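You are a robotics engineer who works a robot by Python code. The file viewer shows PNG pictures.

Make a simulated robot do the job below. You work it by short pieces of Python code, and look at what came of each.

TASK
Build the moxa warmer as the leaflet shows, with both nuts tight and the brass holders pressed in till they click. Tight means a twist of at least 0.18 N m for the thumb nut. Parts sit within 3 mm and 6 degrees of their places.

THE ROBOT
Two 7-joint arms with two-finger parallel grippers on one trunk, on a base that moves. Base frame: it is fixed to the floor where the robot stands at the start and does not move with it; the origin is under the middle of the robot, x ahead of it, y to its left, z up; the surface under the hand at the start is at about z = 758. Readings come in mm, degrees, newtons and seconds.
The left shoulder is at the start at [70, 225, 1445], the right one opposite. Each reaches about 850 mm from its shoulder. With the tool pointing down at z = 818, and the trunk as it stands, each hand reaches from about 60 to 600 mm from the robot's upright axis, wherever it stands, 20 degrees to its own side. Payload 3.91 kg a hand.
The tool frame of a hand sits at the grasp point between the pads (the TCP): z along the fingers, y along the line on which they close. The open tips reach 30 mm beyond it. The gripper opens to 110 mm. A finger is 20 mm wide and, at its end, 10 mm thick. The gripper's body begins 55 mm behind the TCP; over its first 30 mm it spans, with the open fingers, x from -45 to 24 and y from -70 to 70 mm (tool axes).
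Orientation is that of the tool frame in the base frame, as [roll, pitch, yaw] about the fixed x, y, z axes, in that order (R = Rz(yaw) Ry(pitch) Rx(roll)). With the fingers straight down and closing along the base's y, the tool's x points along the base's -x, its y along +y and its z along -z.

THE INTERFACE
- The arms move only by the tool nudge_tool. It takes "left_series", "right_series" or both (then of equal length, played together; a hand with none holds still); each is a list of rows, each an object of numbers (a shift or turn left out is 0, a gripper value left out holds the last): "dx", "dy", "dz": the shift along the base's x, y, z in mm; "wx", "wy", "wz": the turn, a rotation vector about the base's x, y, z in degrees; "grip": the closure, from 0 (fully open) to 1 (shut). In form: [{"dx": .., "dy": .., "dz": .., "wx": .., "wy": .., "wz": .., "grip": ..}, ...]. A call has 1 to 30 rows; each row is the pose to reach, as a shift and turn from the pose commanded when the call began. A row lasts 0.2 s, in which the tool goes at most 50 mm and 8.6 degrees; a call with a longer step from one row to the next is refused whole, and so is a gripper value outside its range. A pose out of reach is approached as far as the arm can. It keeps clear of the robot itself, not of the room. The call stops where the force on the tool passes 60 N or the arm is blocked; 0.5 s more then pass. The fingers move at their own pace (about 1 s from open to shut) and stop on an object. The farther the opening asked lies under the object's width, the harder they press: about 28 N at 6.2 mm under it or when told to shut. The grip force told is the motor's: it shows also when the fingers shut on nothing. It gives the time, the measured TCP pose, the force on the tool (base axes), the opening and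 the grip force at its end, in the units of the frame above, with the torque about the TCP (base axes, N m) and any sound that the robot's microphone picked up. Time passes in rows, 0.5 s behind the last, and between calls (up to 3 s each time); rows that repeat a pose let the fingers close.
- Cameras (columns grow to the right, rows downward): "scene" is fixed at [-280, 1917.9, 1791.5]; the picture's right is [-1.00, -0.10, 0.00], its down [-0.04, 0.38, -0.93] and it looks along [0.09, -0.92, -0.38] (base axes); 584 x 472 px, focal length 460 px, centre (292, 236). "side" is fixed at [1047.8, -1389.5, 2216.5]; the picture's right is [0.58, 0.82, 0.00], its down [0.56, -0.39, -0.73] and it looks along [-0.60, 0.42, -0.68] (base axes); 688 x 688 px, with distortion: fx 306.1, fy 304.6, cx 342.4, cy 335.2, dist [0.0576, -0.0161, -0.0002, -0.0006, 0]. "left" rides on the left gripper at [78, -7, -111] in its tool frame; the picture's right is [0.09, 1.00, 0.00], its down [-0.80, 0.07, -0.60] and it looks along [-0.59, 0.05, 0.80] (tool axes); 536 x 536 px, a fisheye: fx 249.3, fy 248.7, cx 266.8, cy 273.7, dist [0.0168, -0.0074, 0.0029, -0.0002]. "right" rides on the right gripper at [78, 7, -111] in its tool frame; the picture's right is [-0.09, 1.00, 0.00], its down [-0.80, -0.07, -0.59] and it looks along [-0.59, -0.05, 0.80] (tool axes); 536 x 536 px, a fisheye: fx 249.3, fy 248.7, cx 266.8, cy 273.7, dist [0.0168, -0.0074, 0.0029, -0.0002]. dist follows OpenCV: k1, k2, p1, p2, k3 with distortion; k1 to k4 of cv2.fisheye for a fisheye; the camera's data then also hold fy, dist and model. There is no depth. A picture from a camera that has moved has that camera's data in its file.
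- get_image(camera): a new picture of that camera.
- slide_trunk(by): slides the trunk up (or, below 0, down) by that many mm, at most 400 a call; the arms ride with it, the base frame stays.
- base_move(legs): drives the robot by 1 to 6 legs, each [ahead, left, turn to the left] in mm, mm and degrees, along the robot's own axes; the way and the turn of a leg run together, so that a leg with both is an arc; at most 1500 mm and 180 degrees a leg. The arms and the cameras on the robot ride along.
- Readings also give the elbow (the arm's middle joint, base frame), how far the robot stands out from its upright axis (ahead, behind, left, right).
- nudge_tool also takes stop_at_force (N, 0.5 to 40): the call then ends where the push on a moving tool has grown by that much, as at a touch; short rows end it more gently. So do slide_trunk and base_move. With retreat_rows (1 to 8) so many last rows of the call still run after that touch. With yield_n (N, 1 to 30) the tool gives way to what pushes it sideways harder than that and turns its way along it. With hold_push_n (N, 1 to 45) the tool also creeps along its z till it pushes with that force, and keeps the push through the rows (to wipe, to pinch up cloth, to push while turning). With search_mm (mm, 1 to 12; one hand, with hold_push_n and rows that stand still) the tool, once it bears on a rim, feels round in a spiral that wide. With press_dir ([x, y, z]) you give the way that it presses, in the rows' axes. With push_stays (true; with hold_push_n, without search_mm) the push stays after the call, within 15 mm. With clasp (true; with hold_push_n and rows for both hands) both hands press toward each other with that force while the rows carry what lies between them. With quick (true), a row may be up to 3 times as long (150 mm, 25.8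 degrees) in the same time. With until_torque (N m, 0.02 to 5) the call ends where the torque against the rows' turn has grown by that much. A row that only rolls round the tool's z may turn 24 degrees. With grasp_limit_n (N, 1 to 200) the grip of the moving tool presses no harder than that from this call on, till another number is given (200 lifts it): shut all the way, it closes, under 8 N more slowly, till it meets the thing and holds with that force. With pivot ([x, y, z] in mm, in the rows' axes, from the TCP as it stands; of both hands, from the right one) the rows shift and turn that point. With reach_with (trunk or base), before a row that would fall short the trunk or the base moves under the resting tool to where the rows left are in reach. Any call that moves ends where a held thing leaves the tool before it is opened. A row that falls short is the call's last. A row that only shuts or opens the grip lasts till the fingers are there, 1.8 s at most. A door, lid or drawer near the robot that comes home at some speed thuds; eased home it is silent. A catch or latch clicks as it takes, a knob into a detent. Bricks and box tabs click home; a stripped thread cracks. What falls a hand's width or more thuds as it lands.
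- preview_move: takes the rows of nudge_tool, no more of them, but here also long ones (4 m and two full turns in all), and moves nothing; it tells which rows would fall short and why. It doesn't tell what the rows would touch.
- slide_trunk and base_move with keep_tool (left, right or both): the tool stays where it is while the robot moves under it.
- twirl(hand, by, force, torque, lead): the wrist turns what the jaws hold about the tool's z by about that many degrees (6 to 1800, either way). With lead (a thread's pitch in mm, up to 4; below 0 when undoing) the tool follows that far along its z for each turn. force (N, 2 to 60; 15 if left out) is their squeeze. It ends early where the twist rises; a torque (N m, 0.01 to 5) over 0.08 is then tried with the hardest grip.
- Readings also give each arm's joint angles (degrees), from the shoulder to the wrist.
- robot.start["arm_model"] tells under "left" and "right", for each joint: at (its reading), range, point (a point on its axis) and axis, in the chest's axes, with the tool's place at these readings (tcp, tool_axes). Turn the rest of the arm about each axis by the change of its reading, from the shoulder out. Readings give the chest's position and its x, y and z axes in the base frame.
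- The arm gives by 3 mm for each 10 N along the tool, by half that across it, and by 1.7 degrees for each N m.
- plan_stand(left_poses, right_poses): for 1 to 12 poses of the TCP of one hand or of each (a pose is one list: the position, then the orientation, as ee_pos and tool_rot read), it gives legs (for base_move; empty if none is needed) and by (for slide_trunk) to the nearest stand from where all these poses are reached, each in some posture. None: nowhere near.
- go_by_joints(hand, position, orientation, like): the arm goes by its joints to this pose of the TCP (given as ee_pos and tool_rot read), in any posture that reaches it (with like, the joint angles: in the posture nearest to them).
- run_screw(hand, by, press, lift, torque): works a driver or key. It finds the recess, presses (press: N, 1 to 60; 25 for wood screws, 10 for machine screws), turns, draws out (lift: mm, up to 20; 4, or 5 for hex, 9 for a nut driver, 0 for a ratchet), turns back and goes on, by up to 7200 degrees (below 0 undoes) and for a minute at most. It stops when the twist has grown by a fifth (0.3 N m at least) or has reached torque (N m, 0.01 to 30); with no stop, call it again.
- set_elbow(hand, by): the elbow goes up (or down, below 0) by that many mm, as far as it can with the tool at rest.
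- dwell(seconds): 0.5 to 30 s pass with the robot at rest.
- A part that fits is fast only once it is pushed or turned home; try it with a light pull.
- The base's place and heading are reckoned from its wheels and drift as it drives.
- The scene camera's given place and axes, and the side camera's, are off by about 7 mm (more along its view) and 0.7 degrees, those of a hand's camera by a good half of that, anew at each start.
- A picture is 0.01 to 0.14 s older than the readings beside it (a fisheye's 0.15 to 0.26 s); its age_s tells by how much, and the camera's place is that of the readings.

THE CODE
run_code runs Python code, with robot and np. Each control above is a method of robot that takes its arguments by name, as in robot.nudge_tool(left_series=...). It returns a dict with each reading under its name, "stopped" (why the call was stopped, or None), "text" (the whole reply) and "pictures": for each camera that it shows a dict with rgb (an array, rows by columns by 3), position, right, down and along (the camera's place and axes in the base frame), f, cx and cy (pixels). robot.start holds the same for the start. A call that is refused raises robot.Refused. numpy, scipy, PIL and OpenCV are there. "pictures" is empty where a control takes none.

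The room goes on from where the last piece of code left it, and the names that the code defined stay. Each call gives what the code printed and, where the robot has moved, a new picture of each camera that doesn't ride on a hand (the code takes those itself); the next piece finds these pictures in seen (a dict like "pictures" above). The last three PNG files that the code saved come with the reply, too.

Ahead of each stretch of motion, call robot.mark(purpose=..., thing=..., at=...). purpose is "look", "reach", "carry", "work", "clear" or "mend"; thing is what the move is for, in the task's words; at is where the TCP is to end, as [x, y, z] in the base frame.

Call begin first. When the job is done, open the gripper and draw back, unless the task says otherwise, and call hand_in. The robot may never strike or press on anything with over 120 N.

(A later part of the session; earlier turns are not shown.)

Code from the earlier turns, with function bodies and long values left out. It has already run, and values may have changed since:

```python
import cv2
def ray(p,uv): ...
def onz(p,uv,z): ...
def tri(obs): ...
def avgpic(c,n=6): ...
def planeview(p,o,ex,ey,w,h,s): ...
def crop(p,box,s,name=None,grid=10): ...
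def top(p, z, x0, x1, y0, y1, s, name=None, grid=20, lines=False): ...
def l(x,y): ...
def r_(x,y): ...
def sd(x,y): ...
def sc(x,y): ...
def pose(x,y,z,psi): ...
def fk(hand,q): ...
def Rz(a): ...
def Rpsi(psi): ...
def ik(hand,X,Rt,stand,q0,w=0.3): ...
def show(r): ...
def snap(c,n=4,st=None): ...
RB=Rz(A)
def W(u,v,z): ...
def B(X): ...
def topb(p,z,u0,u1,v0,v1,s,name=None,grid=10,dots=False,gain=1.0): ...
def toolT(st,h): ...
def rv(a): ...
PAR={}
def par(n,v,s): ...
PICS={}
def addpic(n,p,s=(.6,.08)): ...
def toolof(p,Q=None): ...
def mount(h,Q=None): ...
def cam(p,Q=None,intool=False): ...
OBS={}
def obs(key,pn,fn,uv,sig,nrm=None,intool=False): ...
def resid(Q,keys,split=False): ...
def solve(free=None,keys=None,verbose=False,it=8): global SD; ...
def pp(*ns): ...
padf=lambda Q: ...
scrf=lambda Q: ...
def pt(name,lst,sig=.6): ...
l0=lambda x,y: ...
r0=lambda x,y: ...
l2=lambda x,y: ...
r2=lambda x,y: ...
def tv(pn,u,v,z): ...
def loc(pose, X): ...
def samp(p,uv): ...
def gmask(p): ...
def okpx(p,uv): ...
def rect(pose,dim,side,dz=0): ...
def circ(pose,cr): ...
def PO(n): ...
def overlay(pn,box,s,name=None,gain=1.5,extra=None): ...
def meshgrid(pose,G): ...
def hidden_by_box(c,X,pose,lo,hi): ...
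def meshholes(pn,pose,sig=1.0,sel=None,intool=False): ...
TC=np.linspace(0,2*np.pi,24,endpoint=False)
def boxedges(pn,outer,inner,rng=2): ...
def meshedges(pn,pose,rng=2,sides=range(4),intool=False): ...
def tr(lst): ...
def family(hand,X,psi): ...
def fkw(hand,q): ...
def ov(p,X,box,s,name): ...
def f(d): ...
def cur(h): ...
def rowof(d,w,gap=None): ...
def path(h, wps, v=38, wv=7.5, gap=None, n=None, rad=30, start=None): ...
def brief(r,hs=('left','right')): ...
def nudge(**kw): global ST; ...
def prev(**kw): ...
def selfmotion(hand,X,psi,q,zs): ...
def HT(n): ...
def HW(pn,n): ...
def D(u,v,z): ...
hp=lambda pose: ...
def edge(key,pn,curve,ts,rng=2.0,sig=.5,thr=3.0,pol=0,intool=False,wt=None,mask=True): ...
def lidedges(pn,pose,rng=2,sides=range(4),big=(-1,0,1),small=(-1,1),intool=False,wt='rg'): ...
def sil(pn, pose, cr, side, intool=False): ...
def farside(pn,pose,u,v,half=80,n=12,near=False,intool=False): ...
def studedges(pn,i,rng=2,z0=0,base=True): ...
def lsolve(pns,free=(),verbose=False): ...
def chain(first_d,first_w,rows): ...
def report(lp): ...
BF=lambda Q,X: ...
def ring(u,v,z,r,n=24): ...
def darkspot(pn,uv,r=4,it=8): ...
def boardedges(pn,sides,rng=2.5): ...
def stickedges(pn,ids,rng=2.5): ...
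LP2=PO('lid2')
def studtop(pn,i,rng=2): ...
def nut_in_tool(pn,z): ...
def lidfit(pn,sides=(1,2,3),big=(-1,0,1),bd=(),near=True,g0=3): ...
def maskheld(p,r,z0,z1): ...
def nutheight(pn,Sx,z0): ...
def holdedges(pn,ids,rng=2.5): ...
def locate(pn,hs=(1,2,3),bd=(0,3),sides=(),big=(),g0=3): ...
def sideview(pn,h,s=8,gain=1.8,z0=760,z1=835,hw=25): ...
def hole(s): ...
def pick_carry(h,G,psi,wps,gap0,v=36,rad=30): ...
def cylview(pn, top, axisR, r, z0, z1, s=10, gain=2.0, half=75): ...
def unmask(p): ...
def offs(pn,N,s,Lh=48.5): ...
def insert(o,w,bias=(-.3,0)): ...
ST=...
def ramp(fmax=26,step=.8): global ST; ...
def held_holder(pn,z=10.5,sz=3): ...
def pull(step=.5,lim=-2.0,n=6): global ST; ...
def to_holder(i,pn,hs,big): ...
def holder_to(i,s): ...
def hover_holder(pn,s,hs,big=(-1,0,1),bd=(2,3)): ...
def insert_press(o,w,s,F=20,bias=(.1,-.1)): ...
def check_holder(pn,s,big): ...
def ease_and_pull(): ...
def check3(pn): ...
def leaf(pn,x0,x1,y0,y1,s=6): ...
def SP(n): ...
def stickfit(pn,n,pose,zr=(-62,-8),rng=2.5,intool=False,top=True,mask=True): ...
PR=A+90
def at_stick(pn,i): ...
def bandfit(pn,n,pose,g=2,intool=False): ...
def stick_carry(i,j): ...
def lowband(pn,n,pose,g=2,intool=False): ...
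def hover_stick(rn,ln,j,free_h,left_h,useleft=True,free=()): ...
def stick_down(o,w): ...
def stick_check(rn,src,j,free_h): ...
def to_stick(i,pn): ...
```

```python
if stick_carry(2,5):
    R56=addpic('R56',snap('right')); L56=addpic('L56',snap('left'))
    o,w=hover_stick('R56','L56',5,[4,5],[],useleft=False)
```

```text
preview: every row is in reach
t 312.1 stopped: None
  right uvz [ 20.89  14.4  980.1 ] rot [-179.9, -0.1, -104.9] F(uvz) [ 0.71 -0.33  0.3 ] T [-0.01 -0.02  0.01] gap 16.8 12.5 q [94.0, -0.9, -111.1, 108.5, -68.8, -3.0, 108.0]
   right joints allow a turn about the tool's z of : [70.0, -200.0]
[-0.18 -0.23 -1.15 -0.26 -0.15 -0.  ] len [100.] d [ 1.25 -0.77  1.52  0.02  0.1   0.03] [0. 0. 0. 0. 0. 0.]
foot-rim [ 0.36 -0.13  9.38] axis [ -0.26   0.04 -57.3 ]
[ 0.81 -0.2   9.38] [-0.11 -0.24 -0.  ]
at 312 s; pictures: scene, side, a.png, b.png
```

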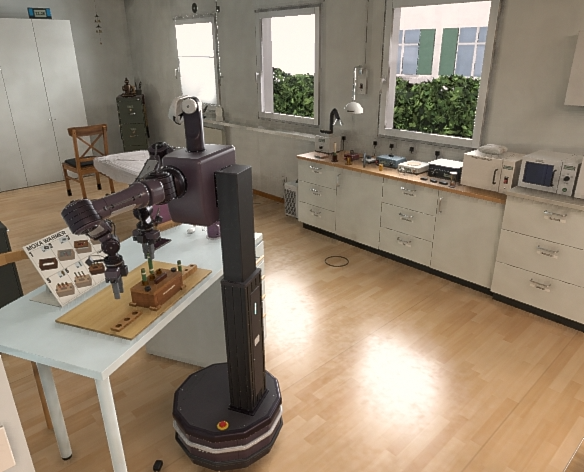

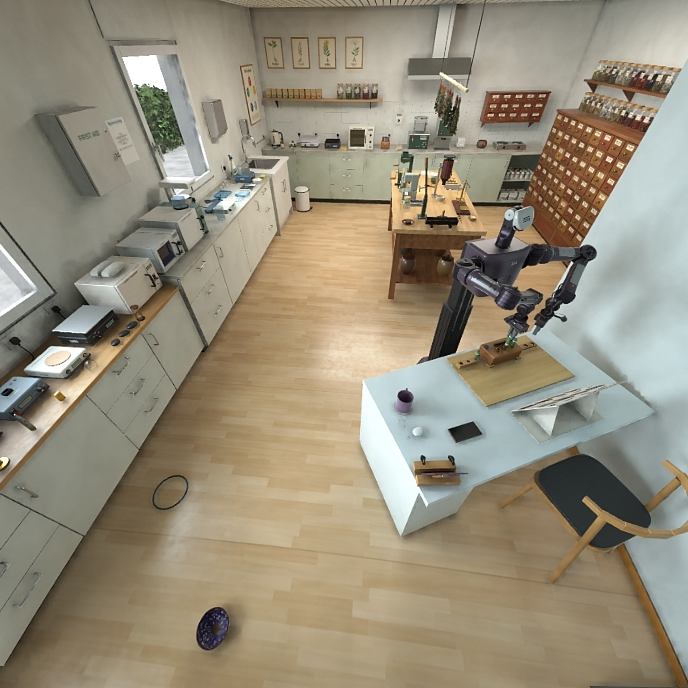

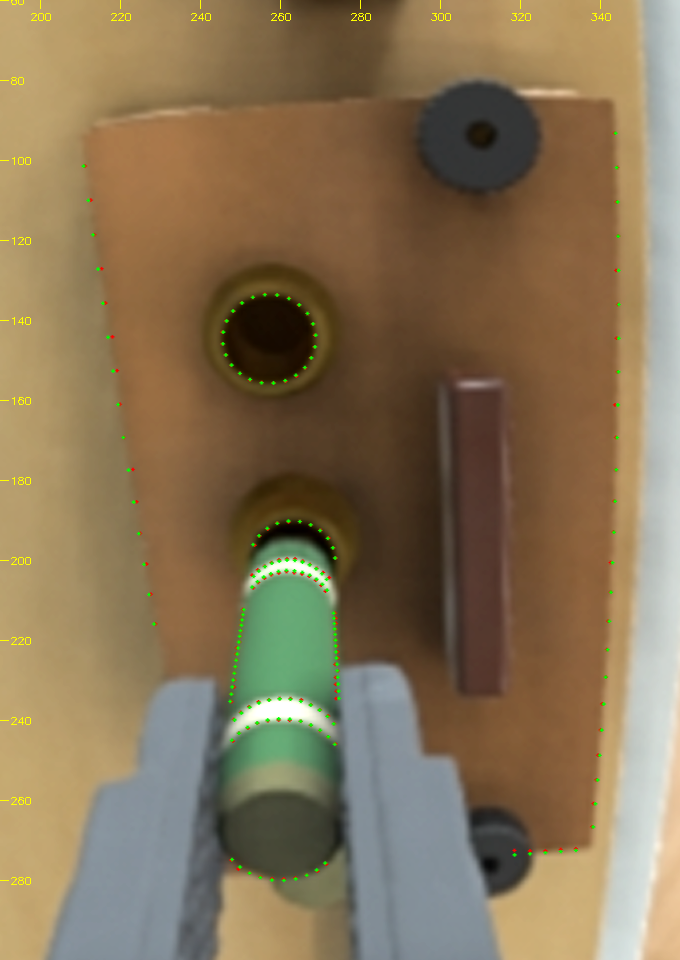

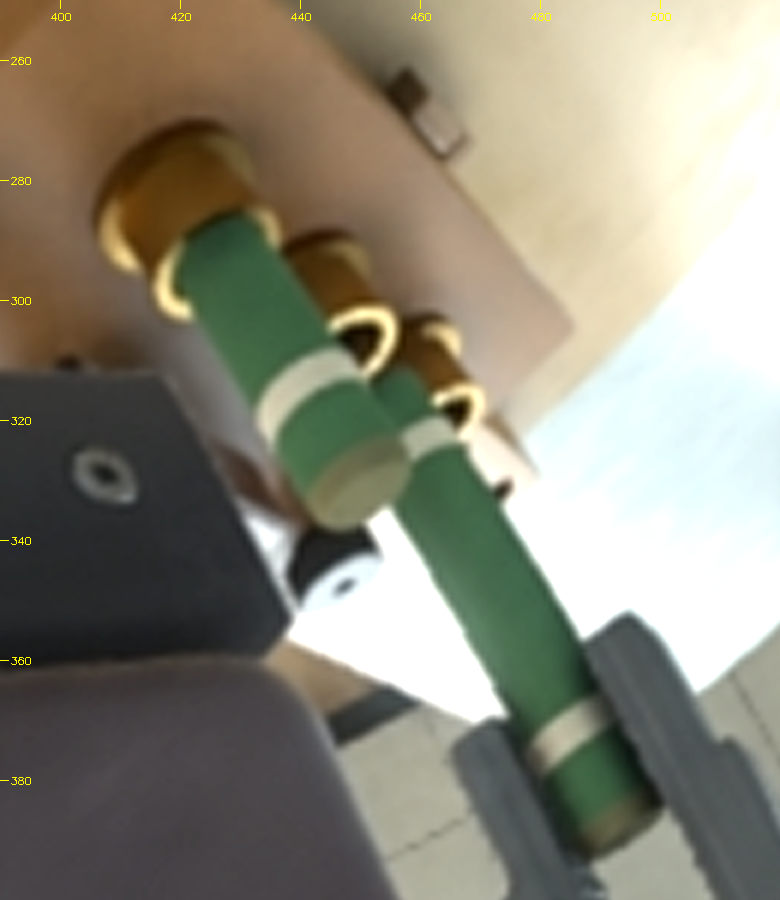

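```python
stick_down(np.array([.6,-.15,9.0]),w*.5); stick_check('R57','R56',5,[4])
```

```text
t 315.9 stopped: stopped in row 17 (right hand): the force on the tool changed by as much as was asked; the commanded pose now lies on the row's line, as far along as the tool got
  right uvz [ 21.16  14.16 926.2 ] rot [180.0, -0.1, -104.9] F(uvz) [-0.78  0.21 -0.4 ] T [ 0.03  0.04 -0.02] gap 16.8 13.8 q [88.7, -3.2, -117.6, 102.8, -63.4, -7.4, 104.4]
   right joints allow a turn about the tool's z of : [70.0, -150.0]
   stopped in row 17 (right hand) : the force on the tool changed by as much as was asked; the commanded pose now lies on the row's line, as far along as the tool got
[-0.38 -0.03 -1.09  0.46  0.3  -0.  ] top-rim [ 0.53  0.29 53.  ]
at 316 s; pictures: scene, side, a.png, b.png
```

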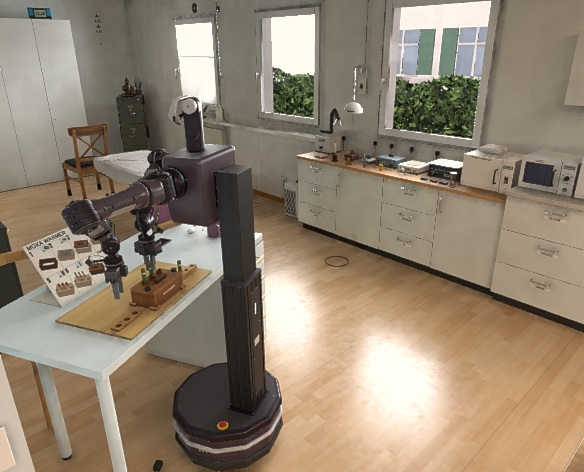

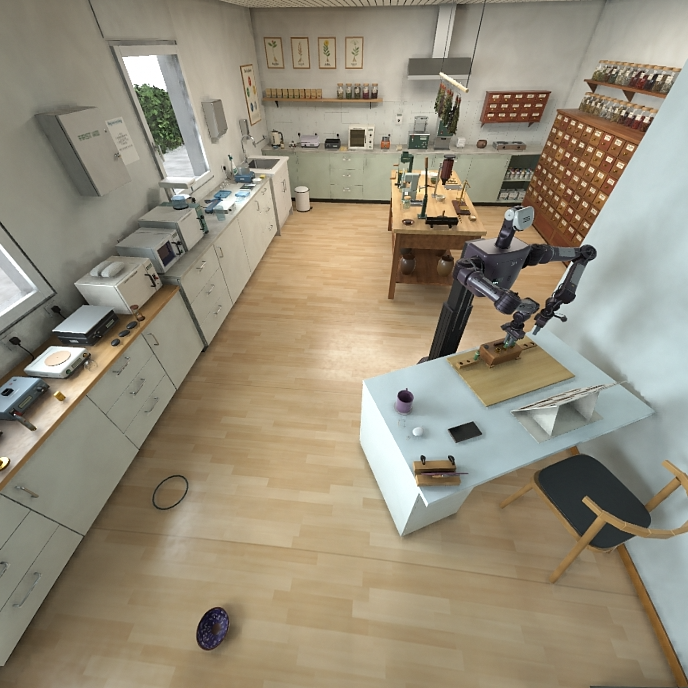

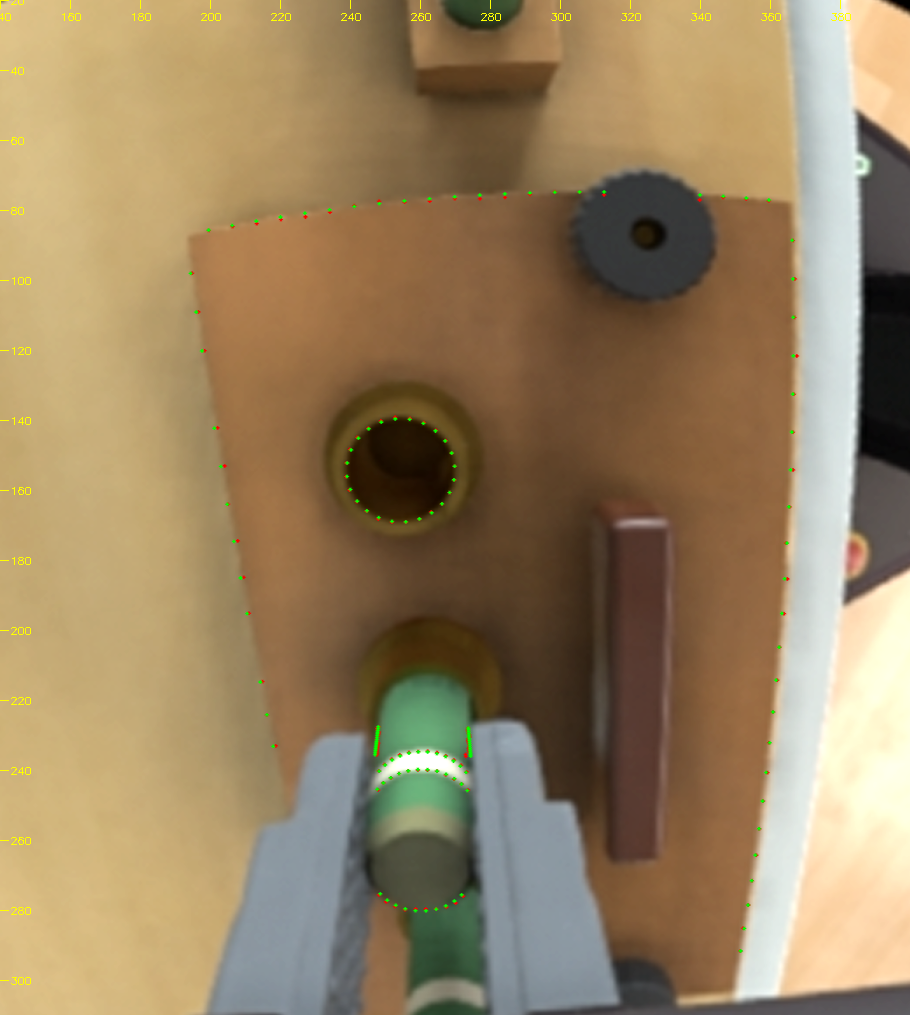

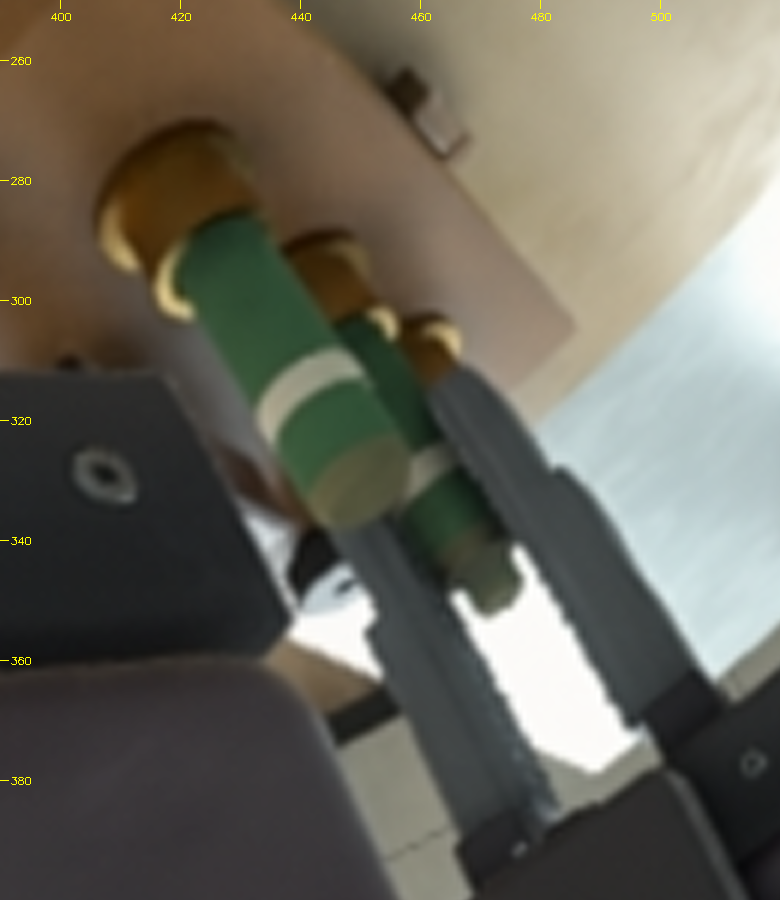

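```python
to_stick(3,'R58')
t,R=toolof(PICS['R58']); e=(W(*PAR['sp3'][:3])-t)@R
nfit=sum(len(OBS[k][2]) for k in OBS if k[1]=='R58' and k[0].startswith('sp3')); print(nfit)
if np.abs(e[:2]).max()<3 and nfit>40 and ST['stopped'] is None and stick_carry(3,4):
    R59=addpic('R59',snap('right')); L59=addpic('L59',snap('left'))
    o,w=hover_stick('R59','L59',4,[4],[],useleft=False)
```

```text
preview: every row is in reach
t 318.7 stopped: None
  right uvz [  -5.94 -154.4   869.2 ] rot [-179.7, 0.0, -105.0] F(uvz) [ 0.55  0.25 -0.7 ] T [0.01 0.   0.  ] gap 33.9 0.0 q [81.1, 28.7, -127.9, 118.9, -54.7, -26.7, 84.3]
   right joints allow a turn about the tool's z of : [100.0, -260.0]
top in tool [ 0.02 -1.27  2.11] tilt [  0.14  -0.   -57.3 ]
64
preview: every row is in reach
t 322.4 stopped: None
  right uvz [ 22.57 -36.71 978.3 ] rot [-179.8, -0.1, -105.1] F(uvz) [-0.37  0.21  0.  ] T [0.01 0.   0.  ] gap 17.2 13.2 q [92.4, 9.2, -111.4, 116.0, -70.1, -7.3, 105.0]
   right joints allow a turn about the tool's z of : [70.0, -290.0]
[ 0.79 -0.17 -1.63 -0.16 -0.01 -0.  ] len [100.] d [-0.1   0.02 -0.66 -0.    0.13  0.06] [0. 0. 0. 0. 0. 0.]
foot-rim [ 0.44 -0.46  6.12] axis [ -0.09  -0.13 -57.3 ]
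[ 0.6  -0.24  6.11] [ 0.1  -0.12  0.  ]
at 322 s; pictures: scene, side, a.png, b.png
```

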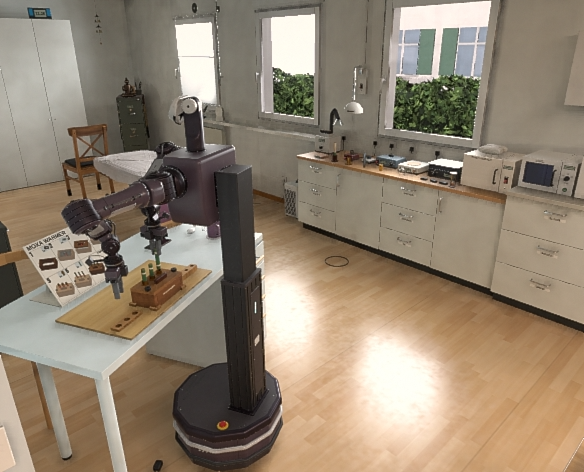

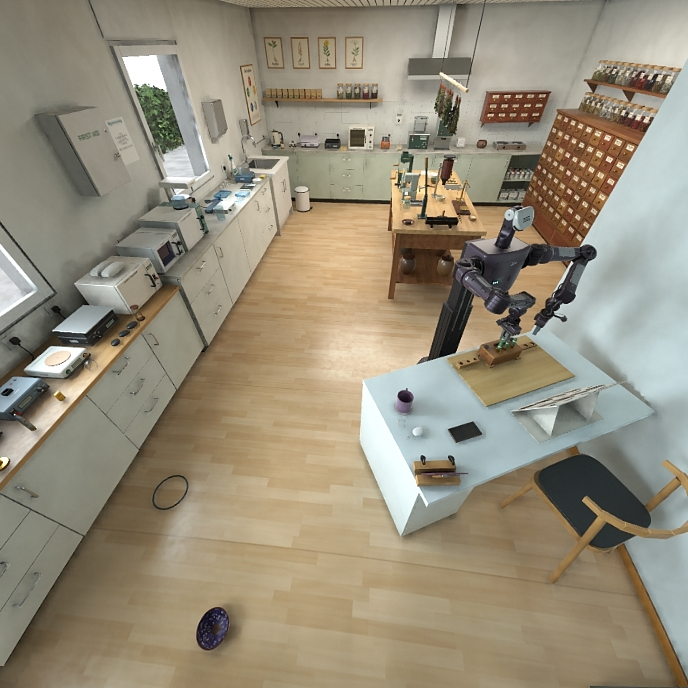

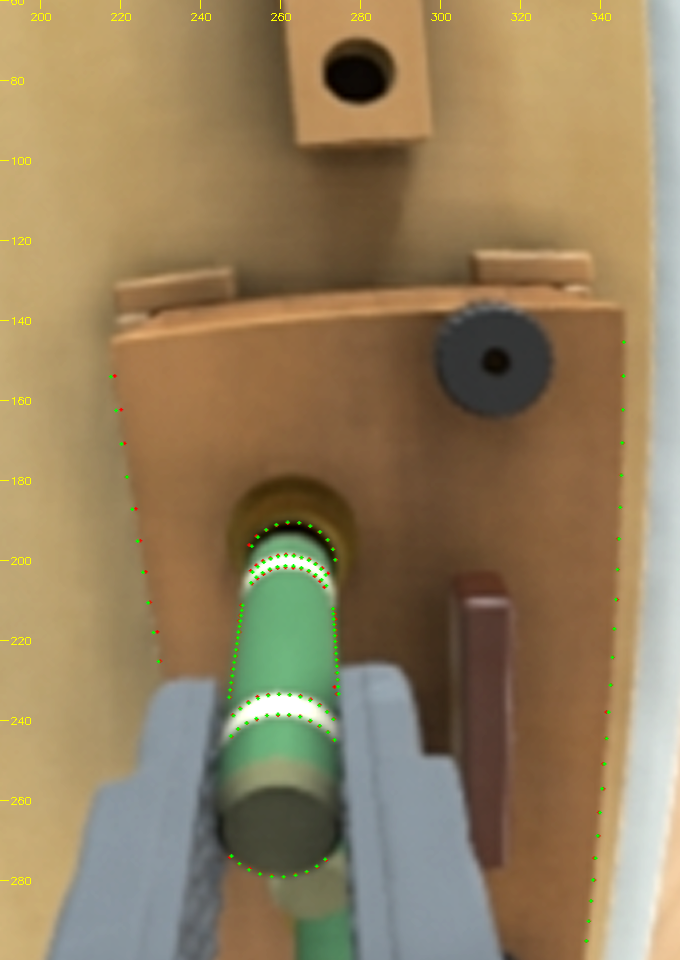

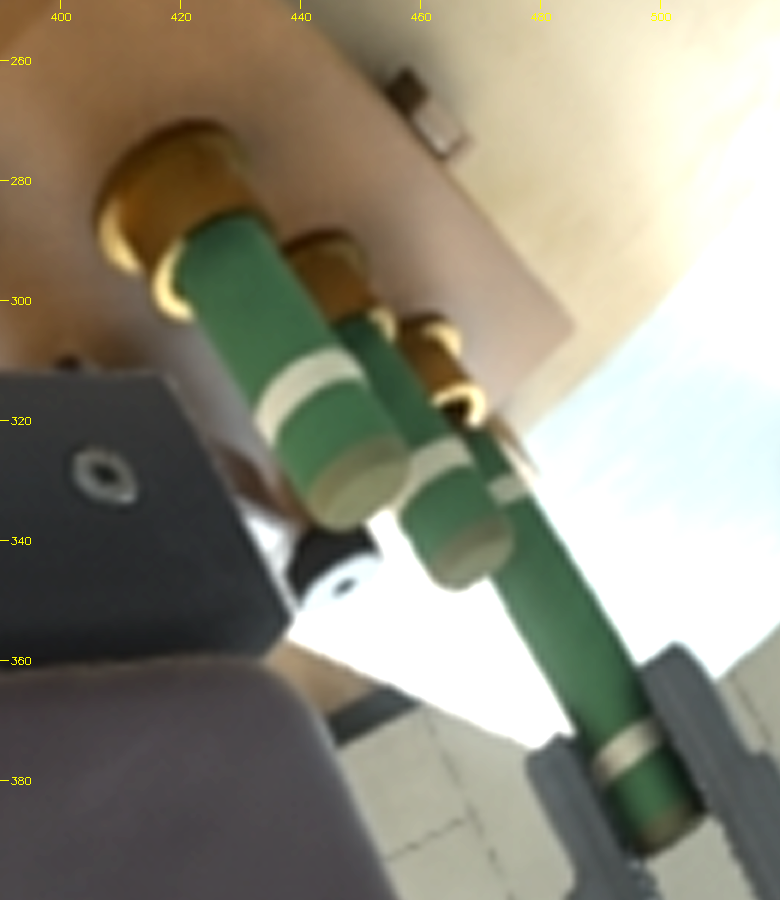

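```python
stick_down(np.array([.45,-.55,6.8]),np.zeros(3)); stick_check('R60','R59',4,[])
```

```text
t 325.9 stopped: stopped in row 15 (right hand): the force on the tool changed by as much as was asked; the commanded pose now lies on the row's line, as far along as the tool got
  right uvz [ 21.42 -36.29 926.1 ] rot [-180.0, 0.0, -105.0] F(uvz) [-0.77 -0.21  0.  ] T [0.02 0.06 0.01] gap 17.2 12.7 q [86.3, 7.7, -116.6, 110.0, -65.5, -12.7, 100.4]
   right joints allow a turn about the tool's z of : [80.0, -230.0]
   stopped in row 15 (right hand) : the force on the tool changed by as much as was asked; the commanded pose now lies on the row's line, as far along as the tool got
[ 0.62 -0.04 -1.62  0.25  0.65 -0.  ] top-rim [ 1.19 -0.16 53.49]
at 326 s; pictures: scene, side, a.png, b.png
```

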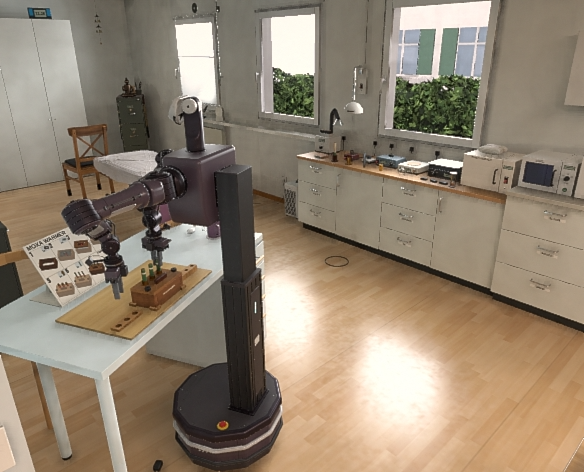

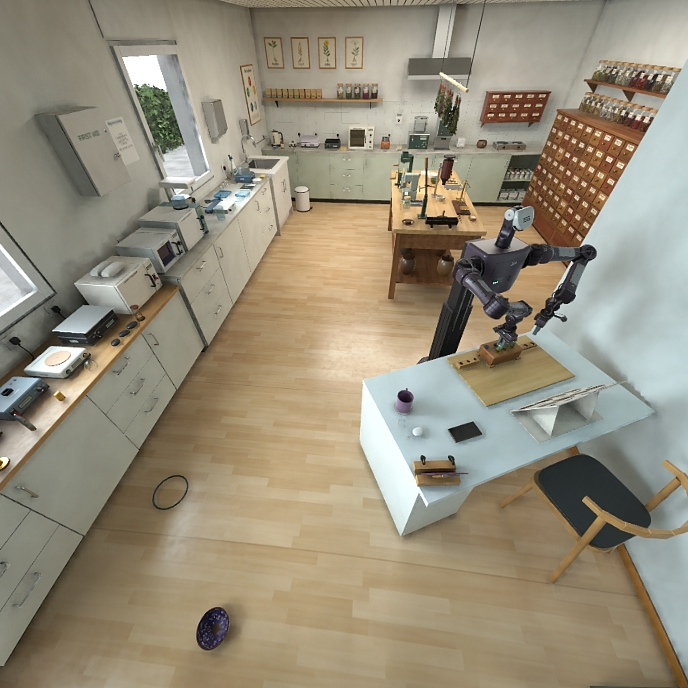

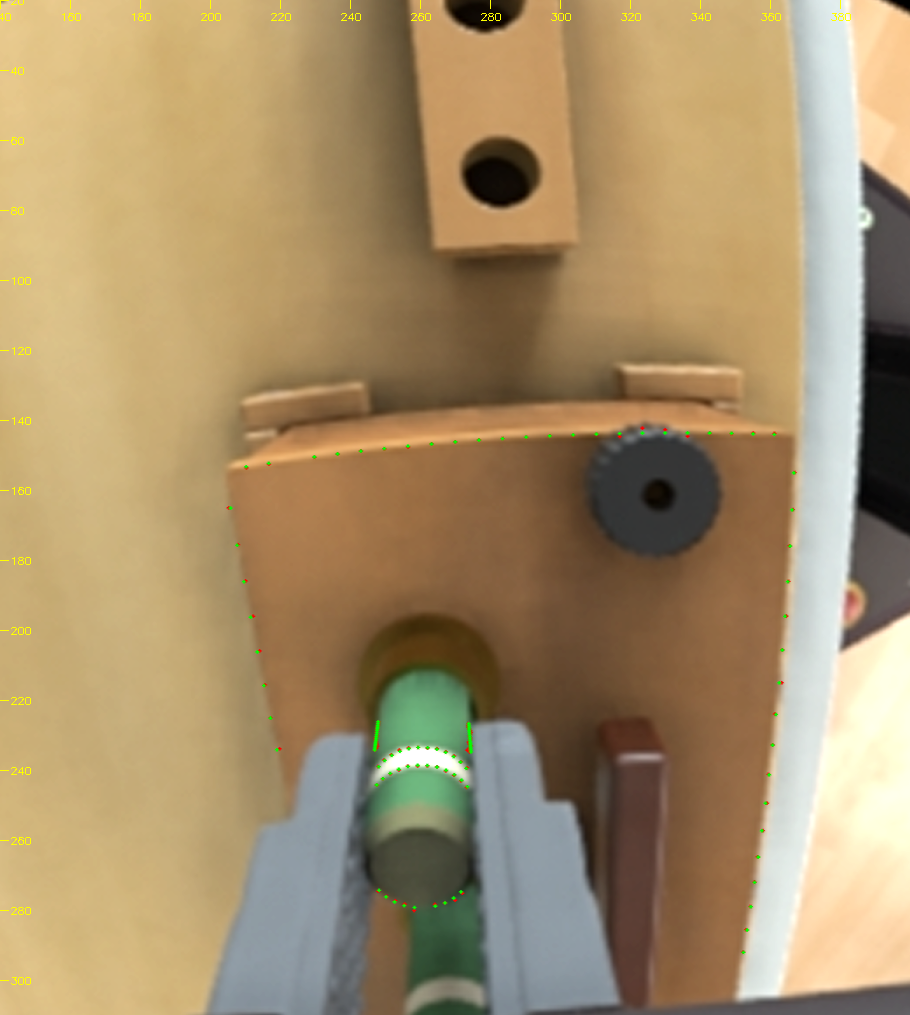

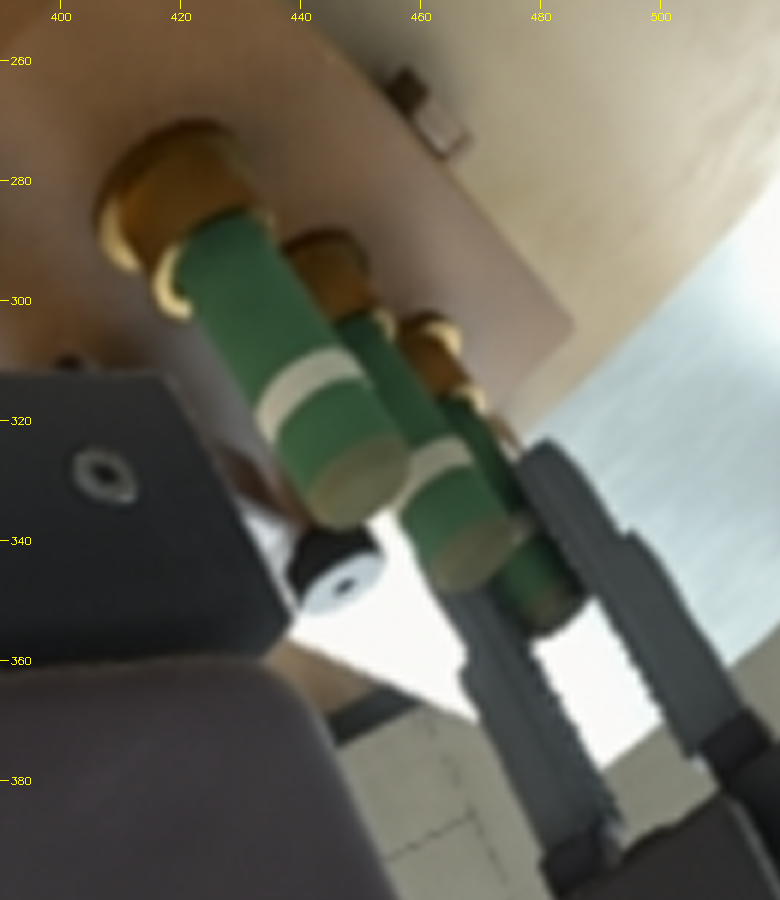

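```python
import inspect
print(cur('right'), cur('left'))
rr=[rowof((0,0,0),(0,0,0),40)]+path('right',[(cur('right')[0]+D(0,-25,45),None),(W(20,-200,1010),None)],gap=110)
for r in rr: print({k:round(float(v),2) for k,v in r.items()})
print(len(rr))
prev(right_series=rr)
```

```text
(array([510.88, 120.45, 925.03]), array([[-0.26, -0.97, -0.  ],
       [-0.97,  0.26, -0.  ],
       [ 0.  ,  0.  , -1.  ]])) (array([561.2, 401.5, 926.3]), array([[ 0.98,  0.18, -0.  ],
       [ 0.18, -0.98, -0.  ],
       [-0.  ,  0.  , -1.  ]]))
{'dx': 0.0, 'dy': 0.0, 'dz': 0.0, 'wx': 0.0, 'wy': 0.0, 'wz': 0.0, 'grip': 0.64}
{'dx': -1.72, 'dy': -6.4, 'dz': 11.93, 'wx': 0.0, 'wy': 0.0, 'wz': 0.0, 'grip': 0.0}
{'dx': -5.63, 'dy': -20.76, 'dz': 34.71, 'wx': 0.0, 'wy': 0.0, 'wz': 0.0, 'grip': 0.0}
{'dx': -14.34, 'dy': -51.03, 'dz': 53.08, 'wx': 0.0, 'wy': 0.0, 'wz': 0.0, 'grip': 0.0}
{'dx': -24.3, 'dy': -85.04, 'dz': 63.35, 'wx': 0.0, 'wy': 0.0, 'wz': 0.0, 'grip': 0.0}
{'dx': -34.26, 'dy': -119.05, 'dz': 73.6, 'wx': 0.0, 'wy': 0.0, 'wz': 0.0, 'grip': 0.0}
{'dx': -41.64, 'dy': -144.23, 'dz': 81.18, 'wx': 0.0, 'wy': 0.0, 'wz': 0.0, 'grip': 0.0}
{'dx': -45.32, 'dy': -156.81, 'dz': 84.97, 'wx': 0.0, 'wy': 0.0, 'wz': 0.0, 'grip': 0.0}
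8
preview: every row is in reach
at 326 s; pictures: scene, side
```

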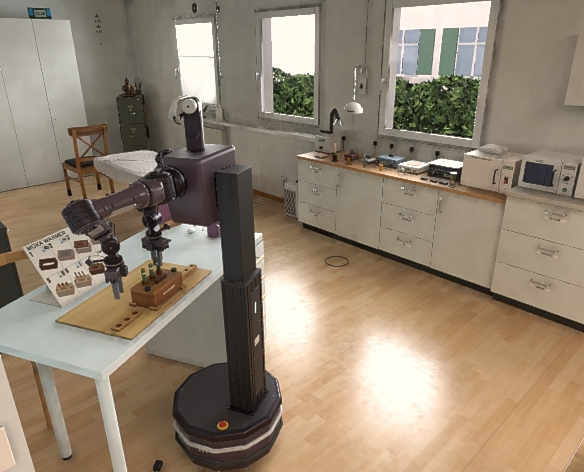

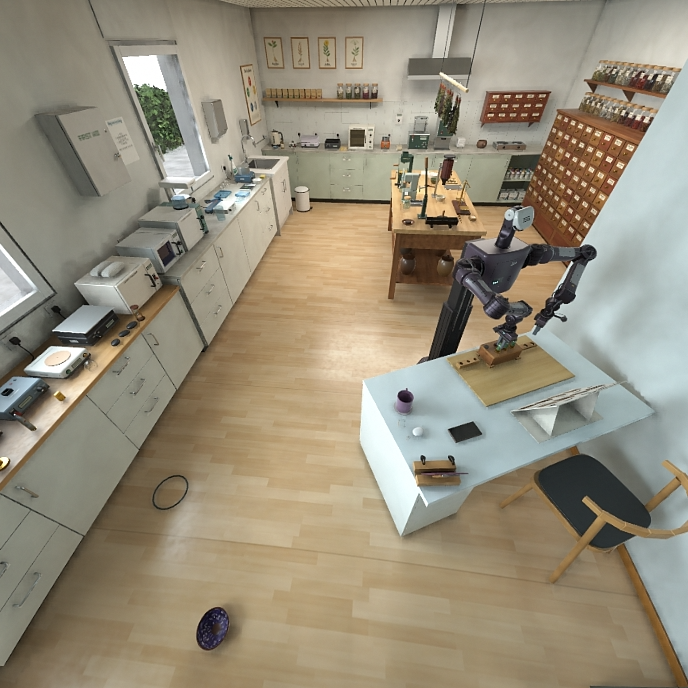

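```python
robot.mark(purpose='clear', thing='moxa stick', at=[float(x) for x in W(20,-200,1010)])
nudge(right_series=rr)
crop(avgpic('scene'),(110,230,220,330),9,'a.png')
from PIL import Image
pl=robot.get_image(camera='left')['pictures']['left']; Image.fromarray(pl['rgb']).resize((1072,1072),Image.LANCZOS).save('b.png')
pr_=robot.get_image(camera='right')['pictures']['right']; Image.fromarray(pr_['rgb']).resize((1072,1072),Image.LANCZOS).save('c.png')
```

```text
t 328.4 stopped: None
  right uvz [  18.21 -200.1  1011.1 ] rot [180.0, 0.0, -105.1] F(uvz) [0.17 0.15 0.  ] T [ 0.03 -0.    0.01] gap 109.8 0.1 q [101.5, 45.9, -118.2, 136.5, -70.3, -8.7, 86.9]
   right joints allow a turn about the tool's z of : [80.0, -260.0]
at 328 s; pictures: scene, side, a.png, b.png, c.png
```

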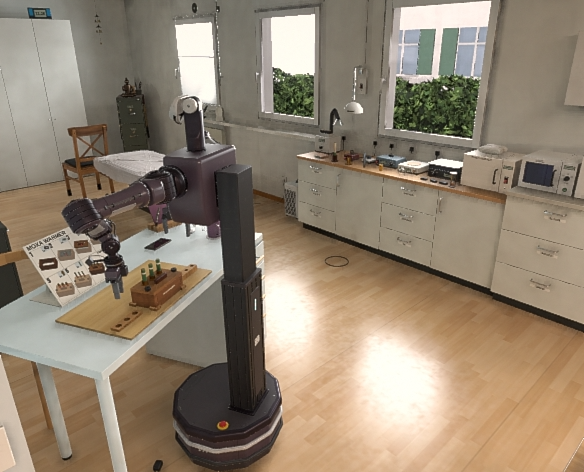

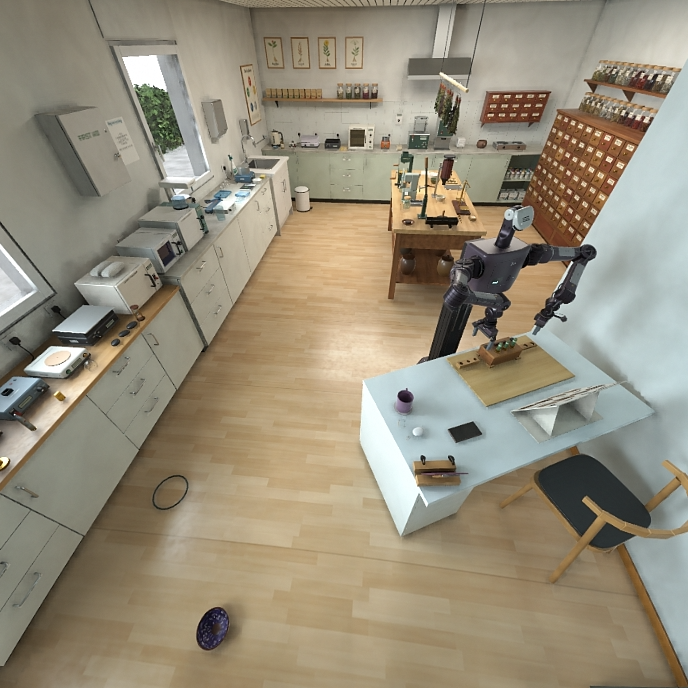

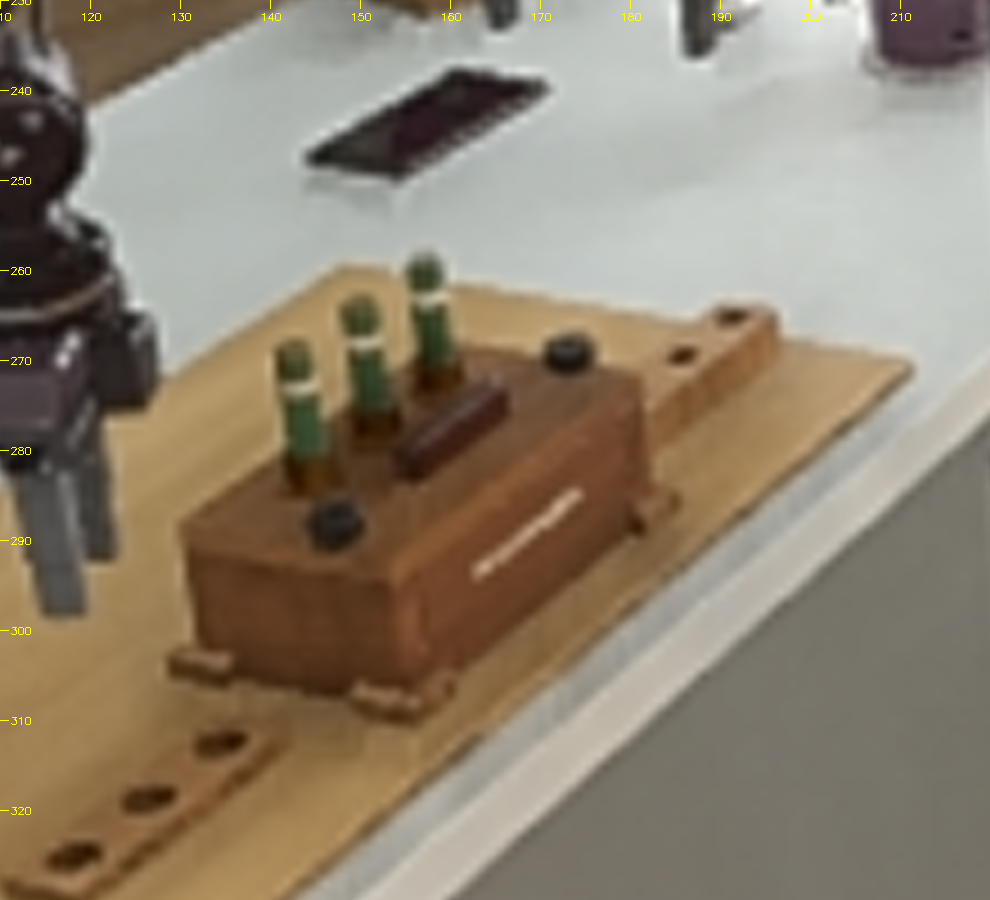

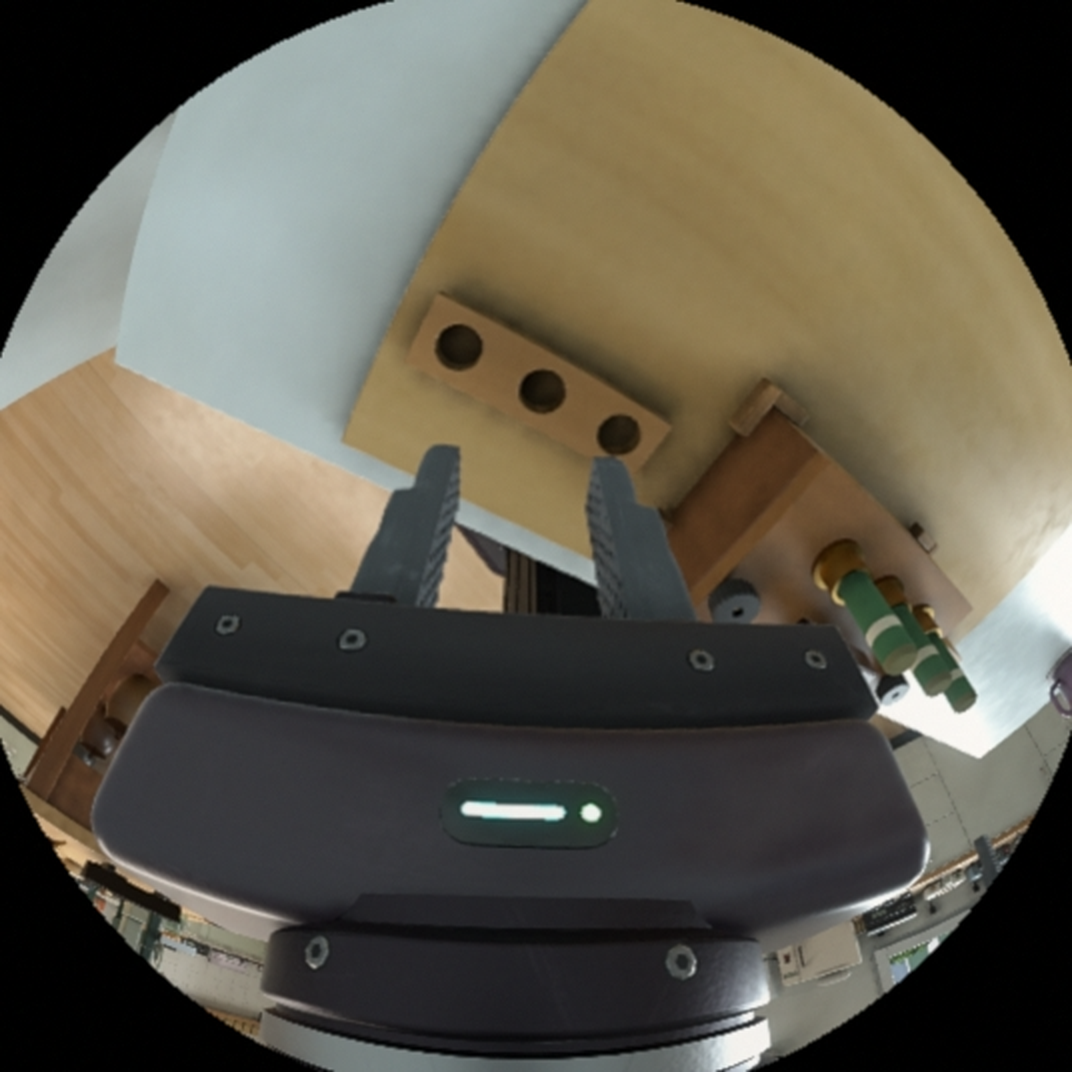

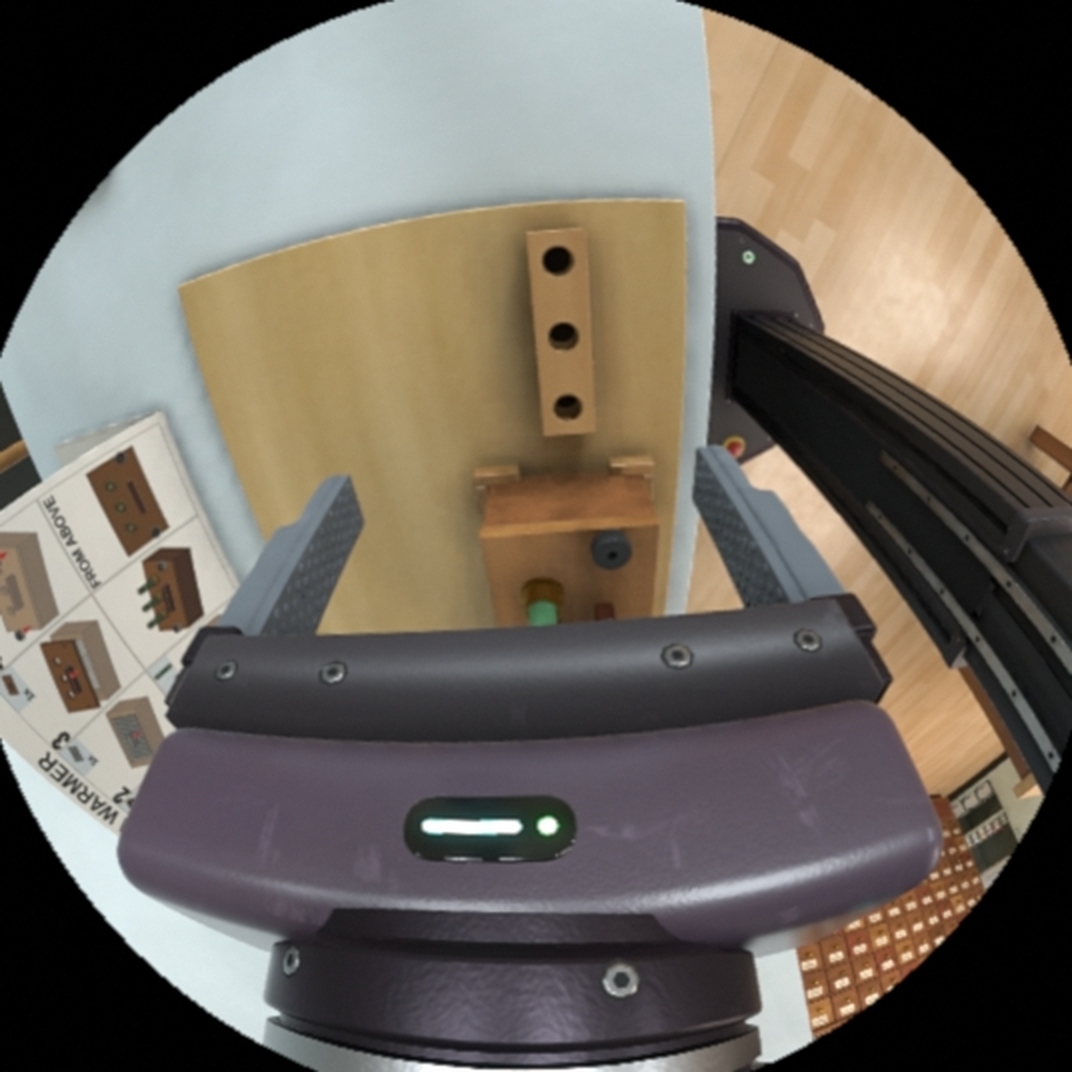

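```python
from PIL import Image
s0=robot.start['pictures']
def pair(cam,box,sc,fn):
    a=Image.fromarray(np.asarray(s0[cam]['rgb']).astype(np.uint8)).crop(box)
    b=Image.fromarray(np.asarray(robot.get_image(camera=cam)['pictures'][cam]['rgb']).astype(np.uint8)).crop(box)
    w,h=a.size
    o=Image.new('RGB',(2*w*sc+10,h*sc))
    o.paste(a.resize((w*sc,h*sc),Image.LANCZOS),(0,0)); o.paste(b.resize((w*sc,h*sc),Image.LANCZOS),(w*sc+10,0)); o.save(fn)
pair('scene',(0,190,360,472),2,'a.png')
pair('side',(350,310,670,540),3,'b.png')
Image.fromarray(pr_['rgb']).crop((0,190,140,430)).rotate(-110,expand=True,resample=Image.BICUBIC).resize((1100,860),Image.LANCZOS).save('c.png')
```

```text
at 328 s; pictures: a.png, b.png, c.png
```

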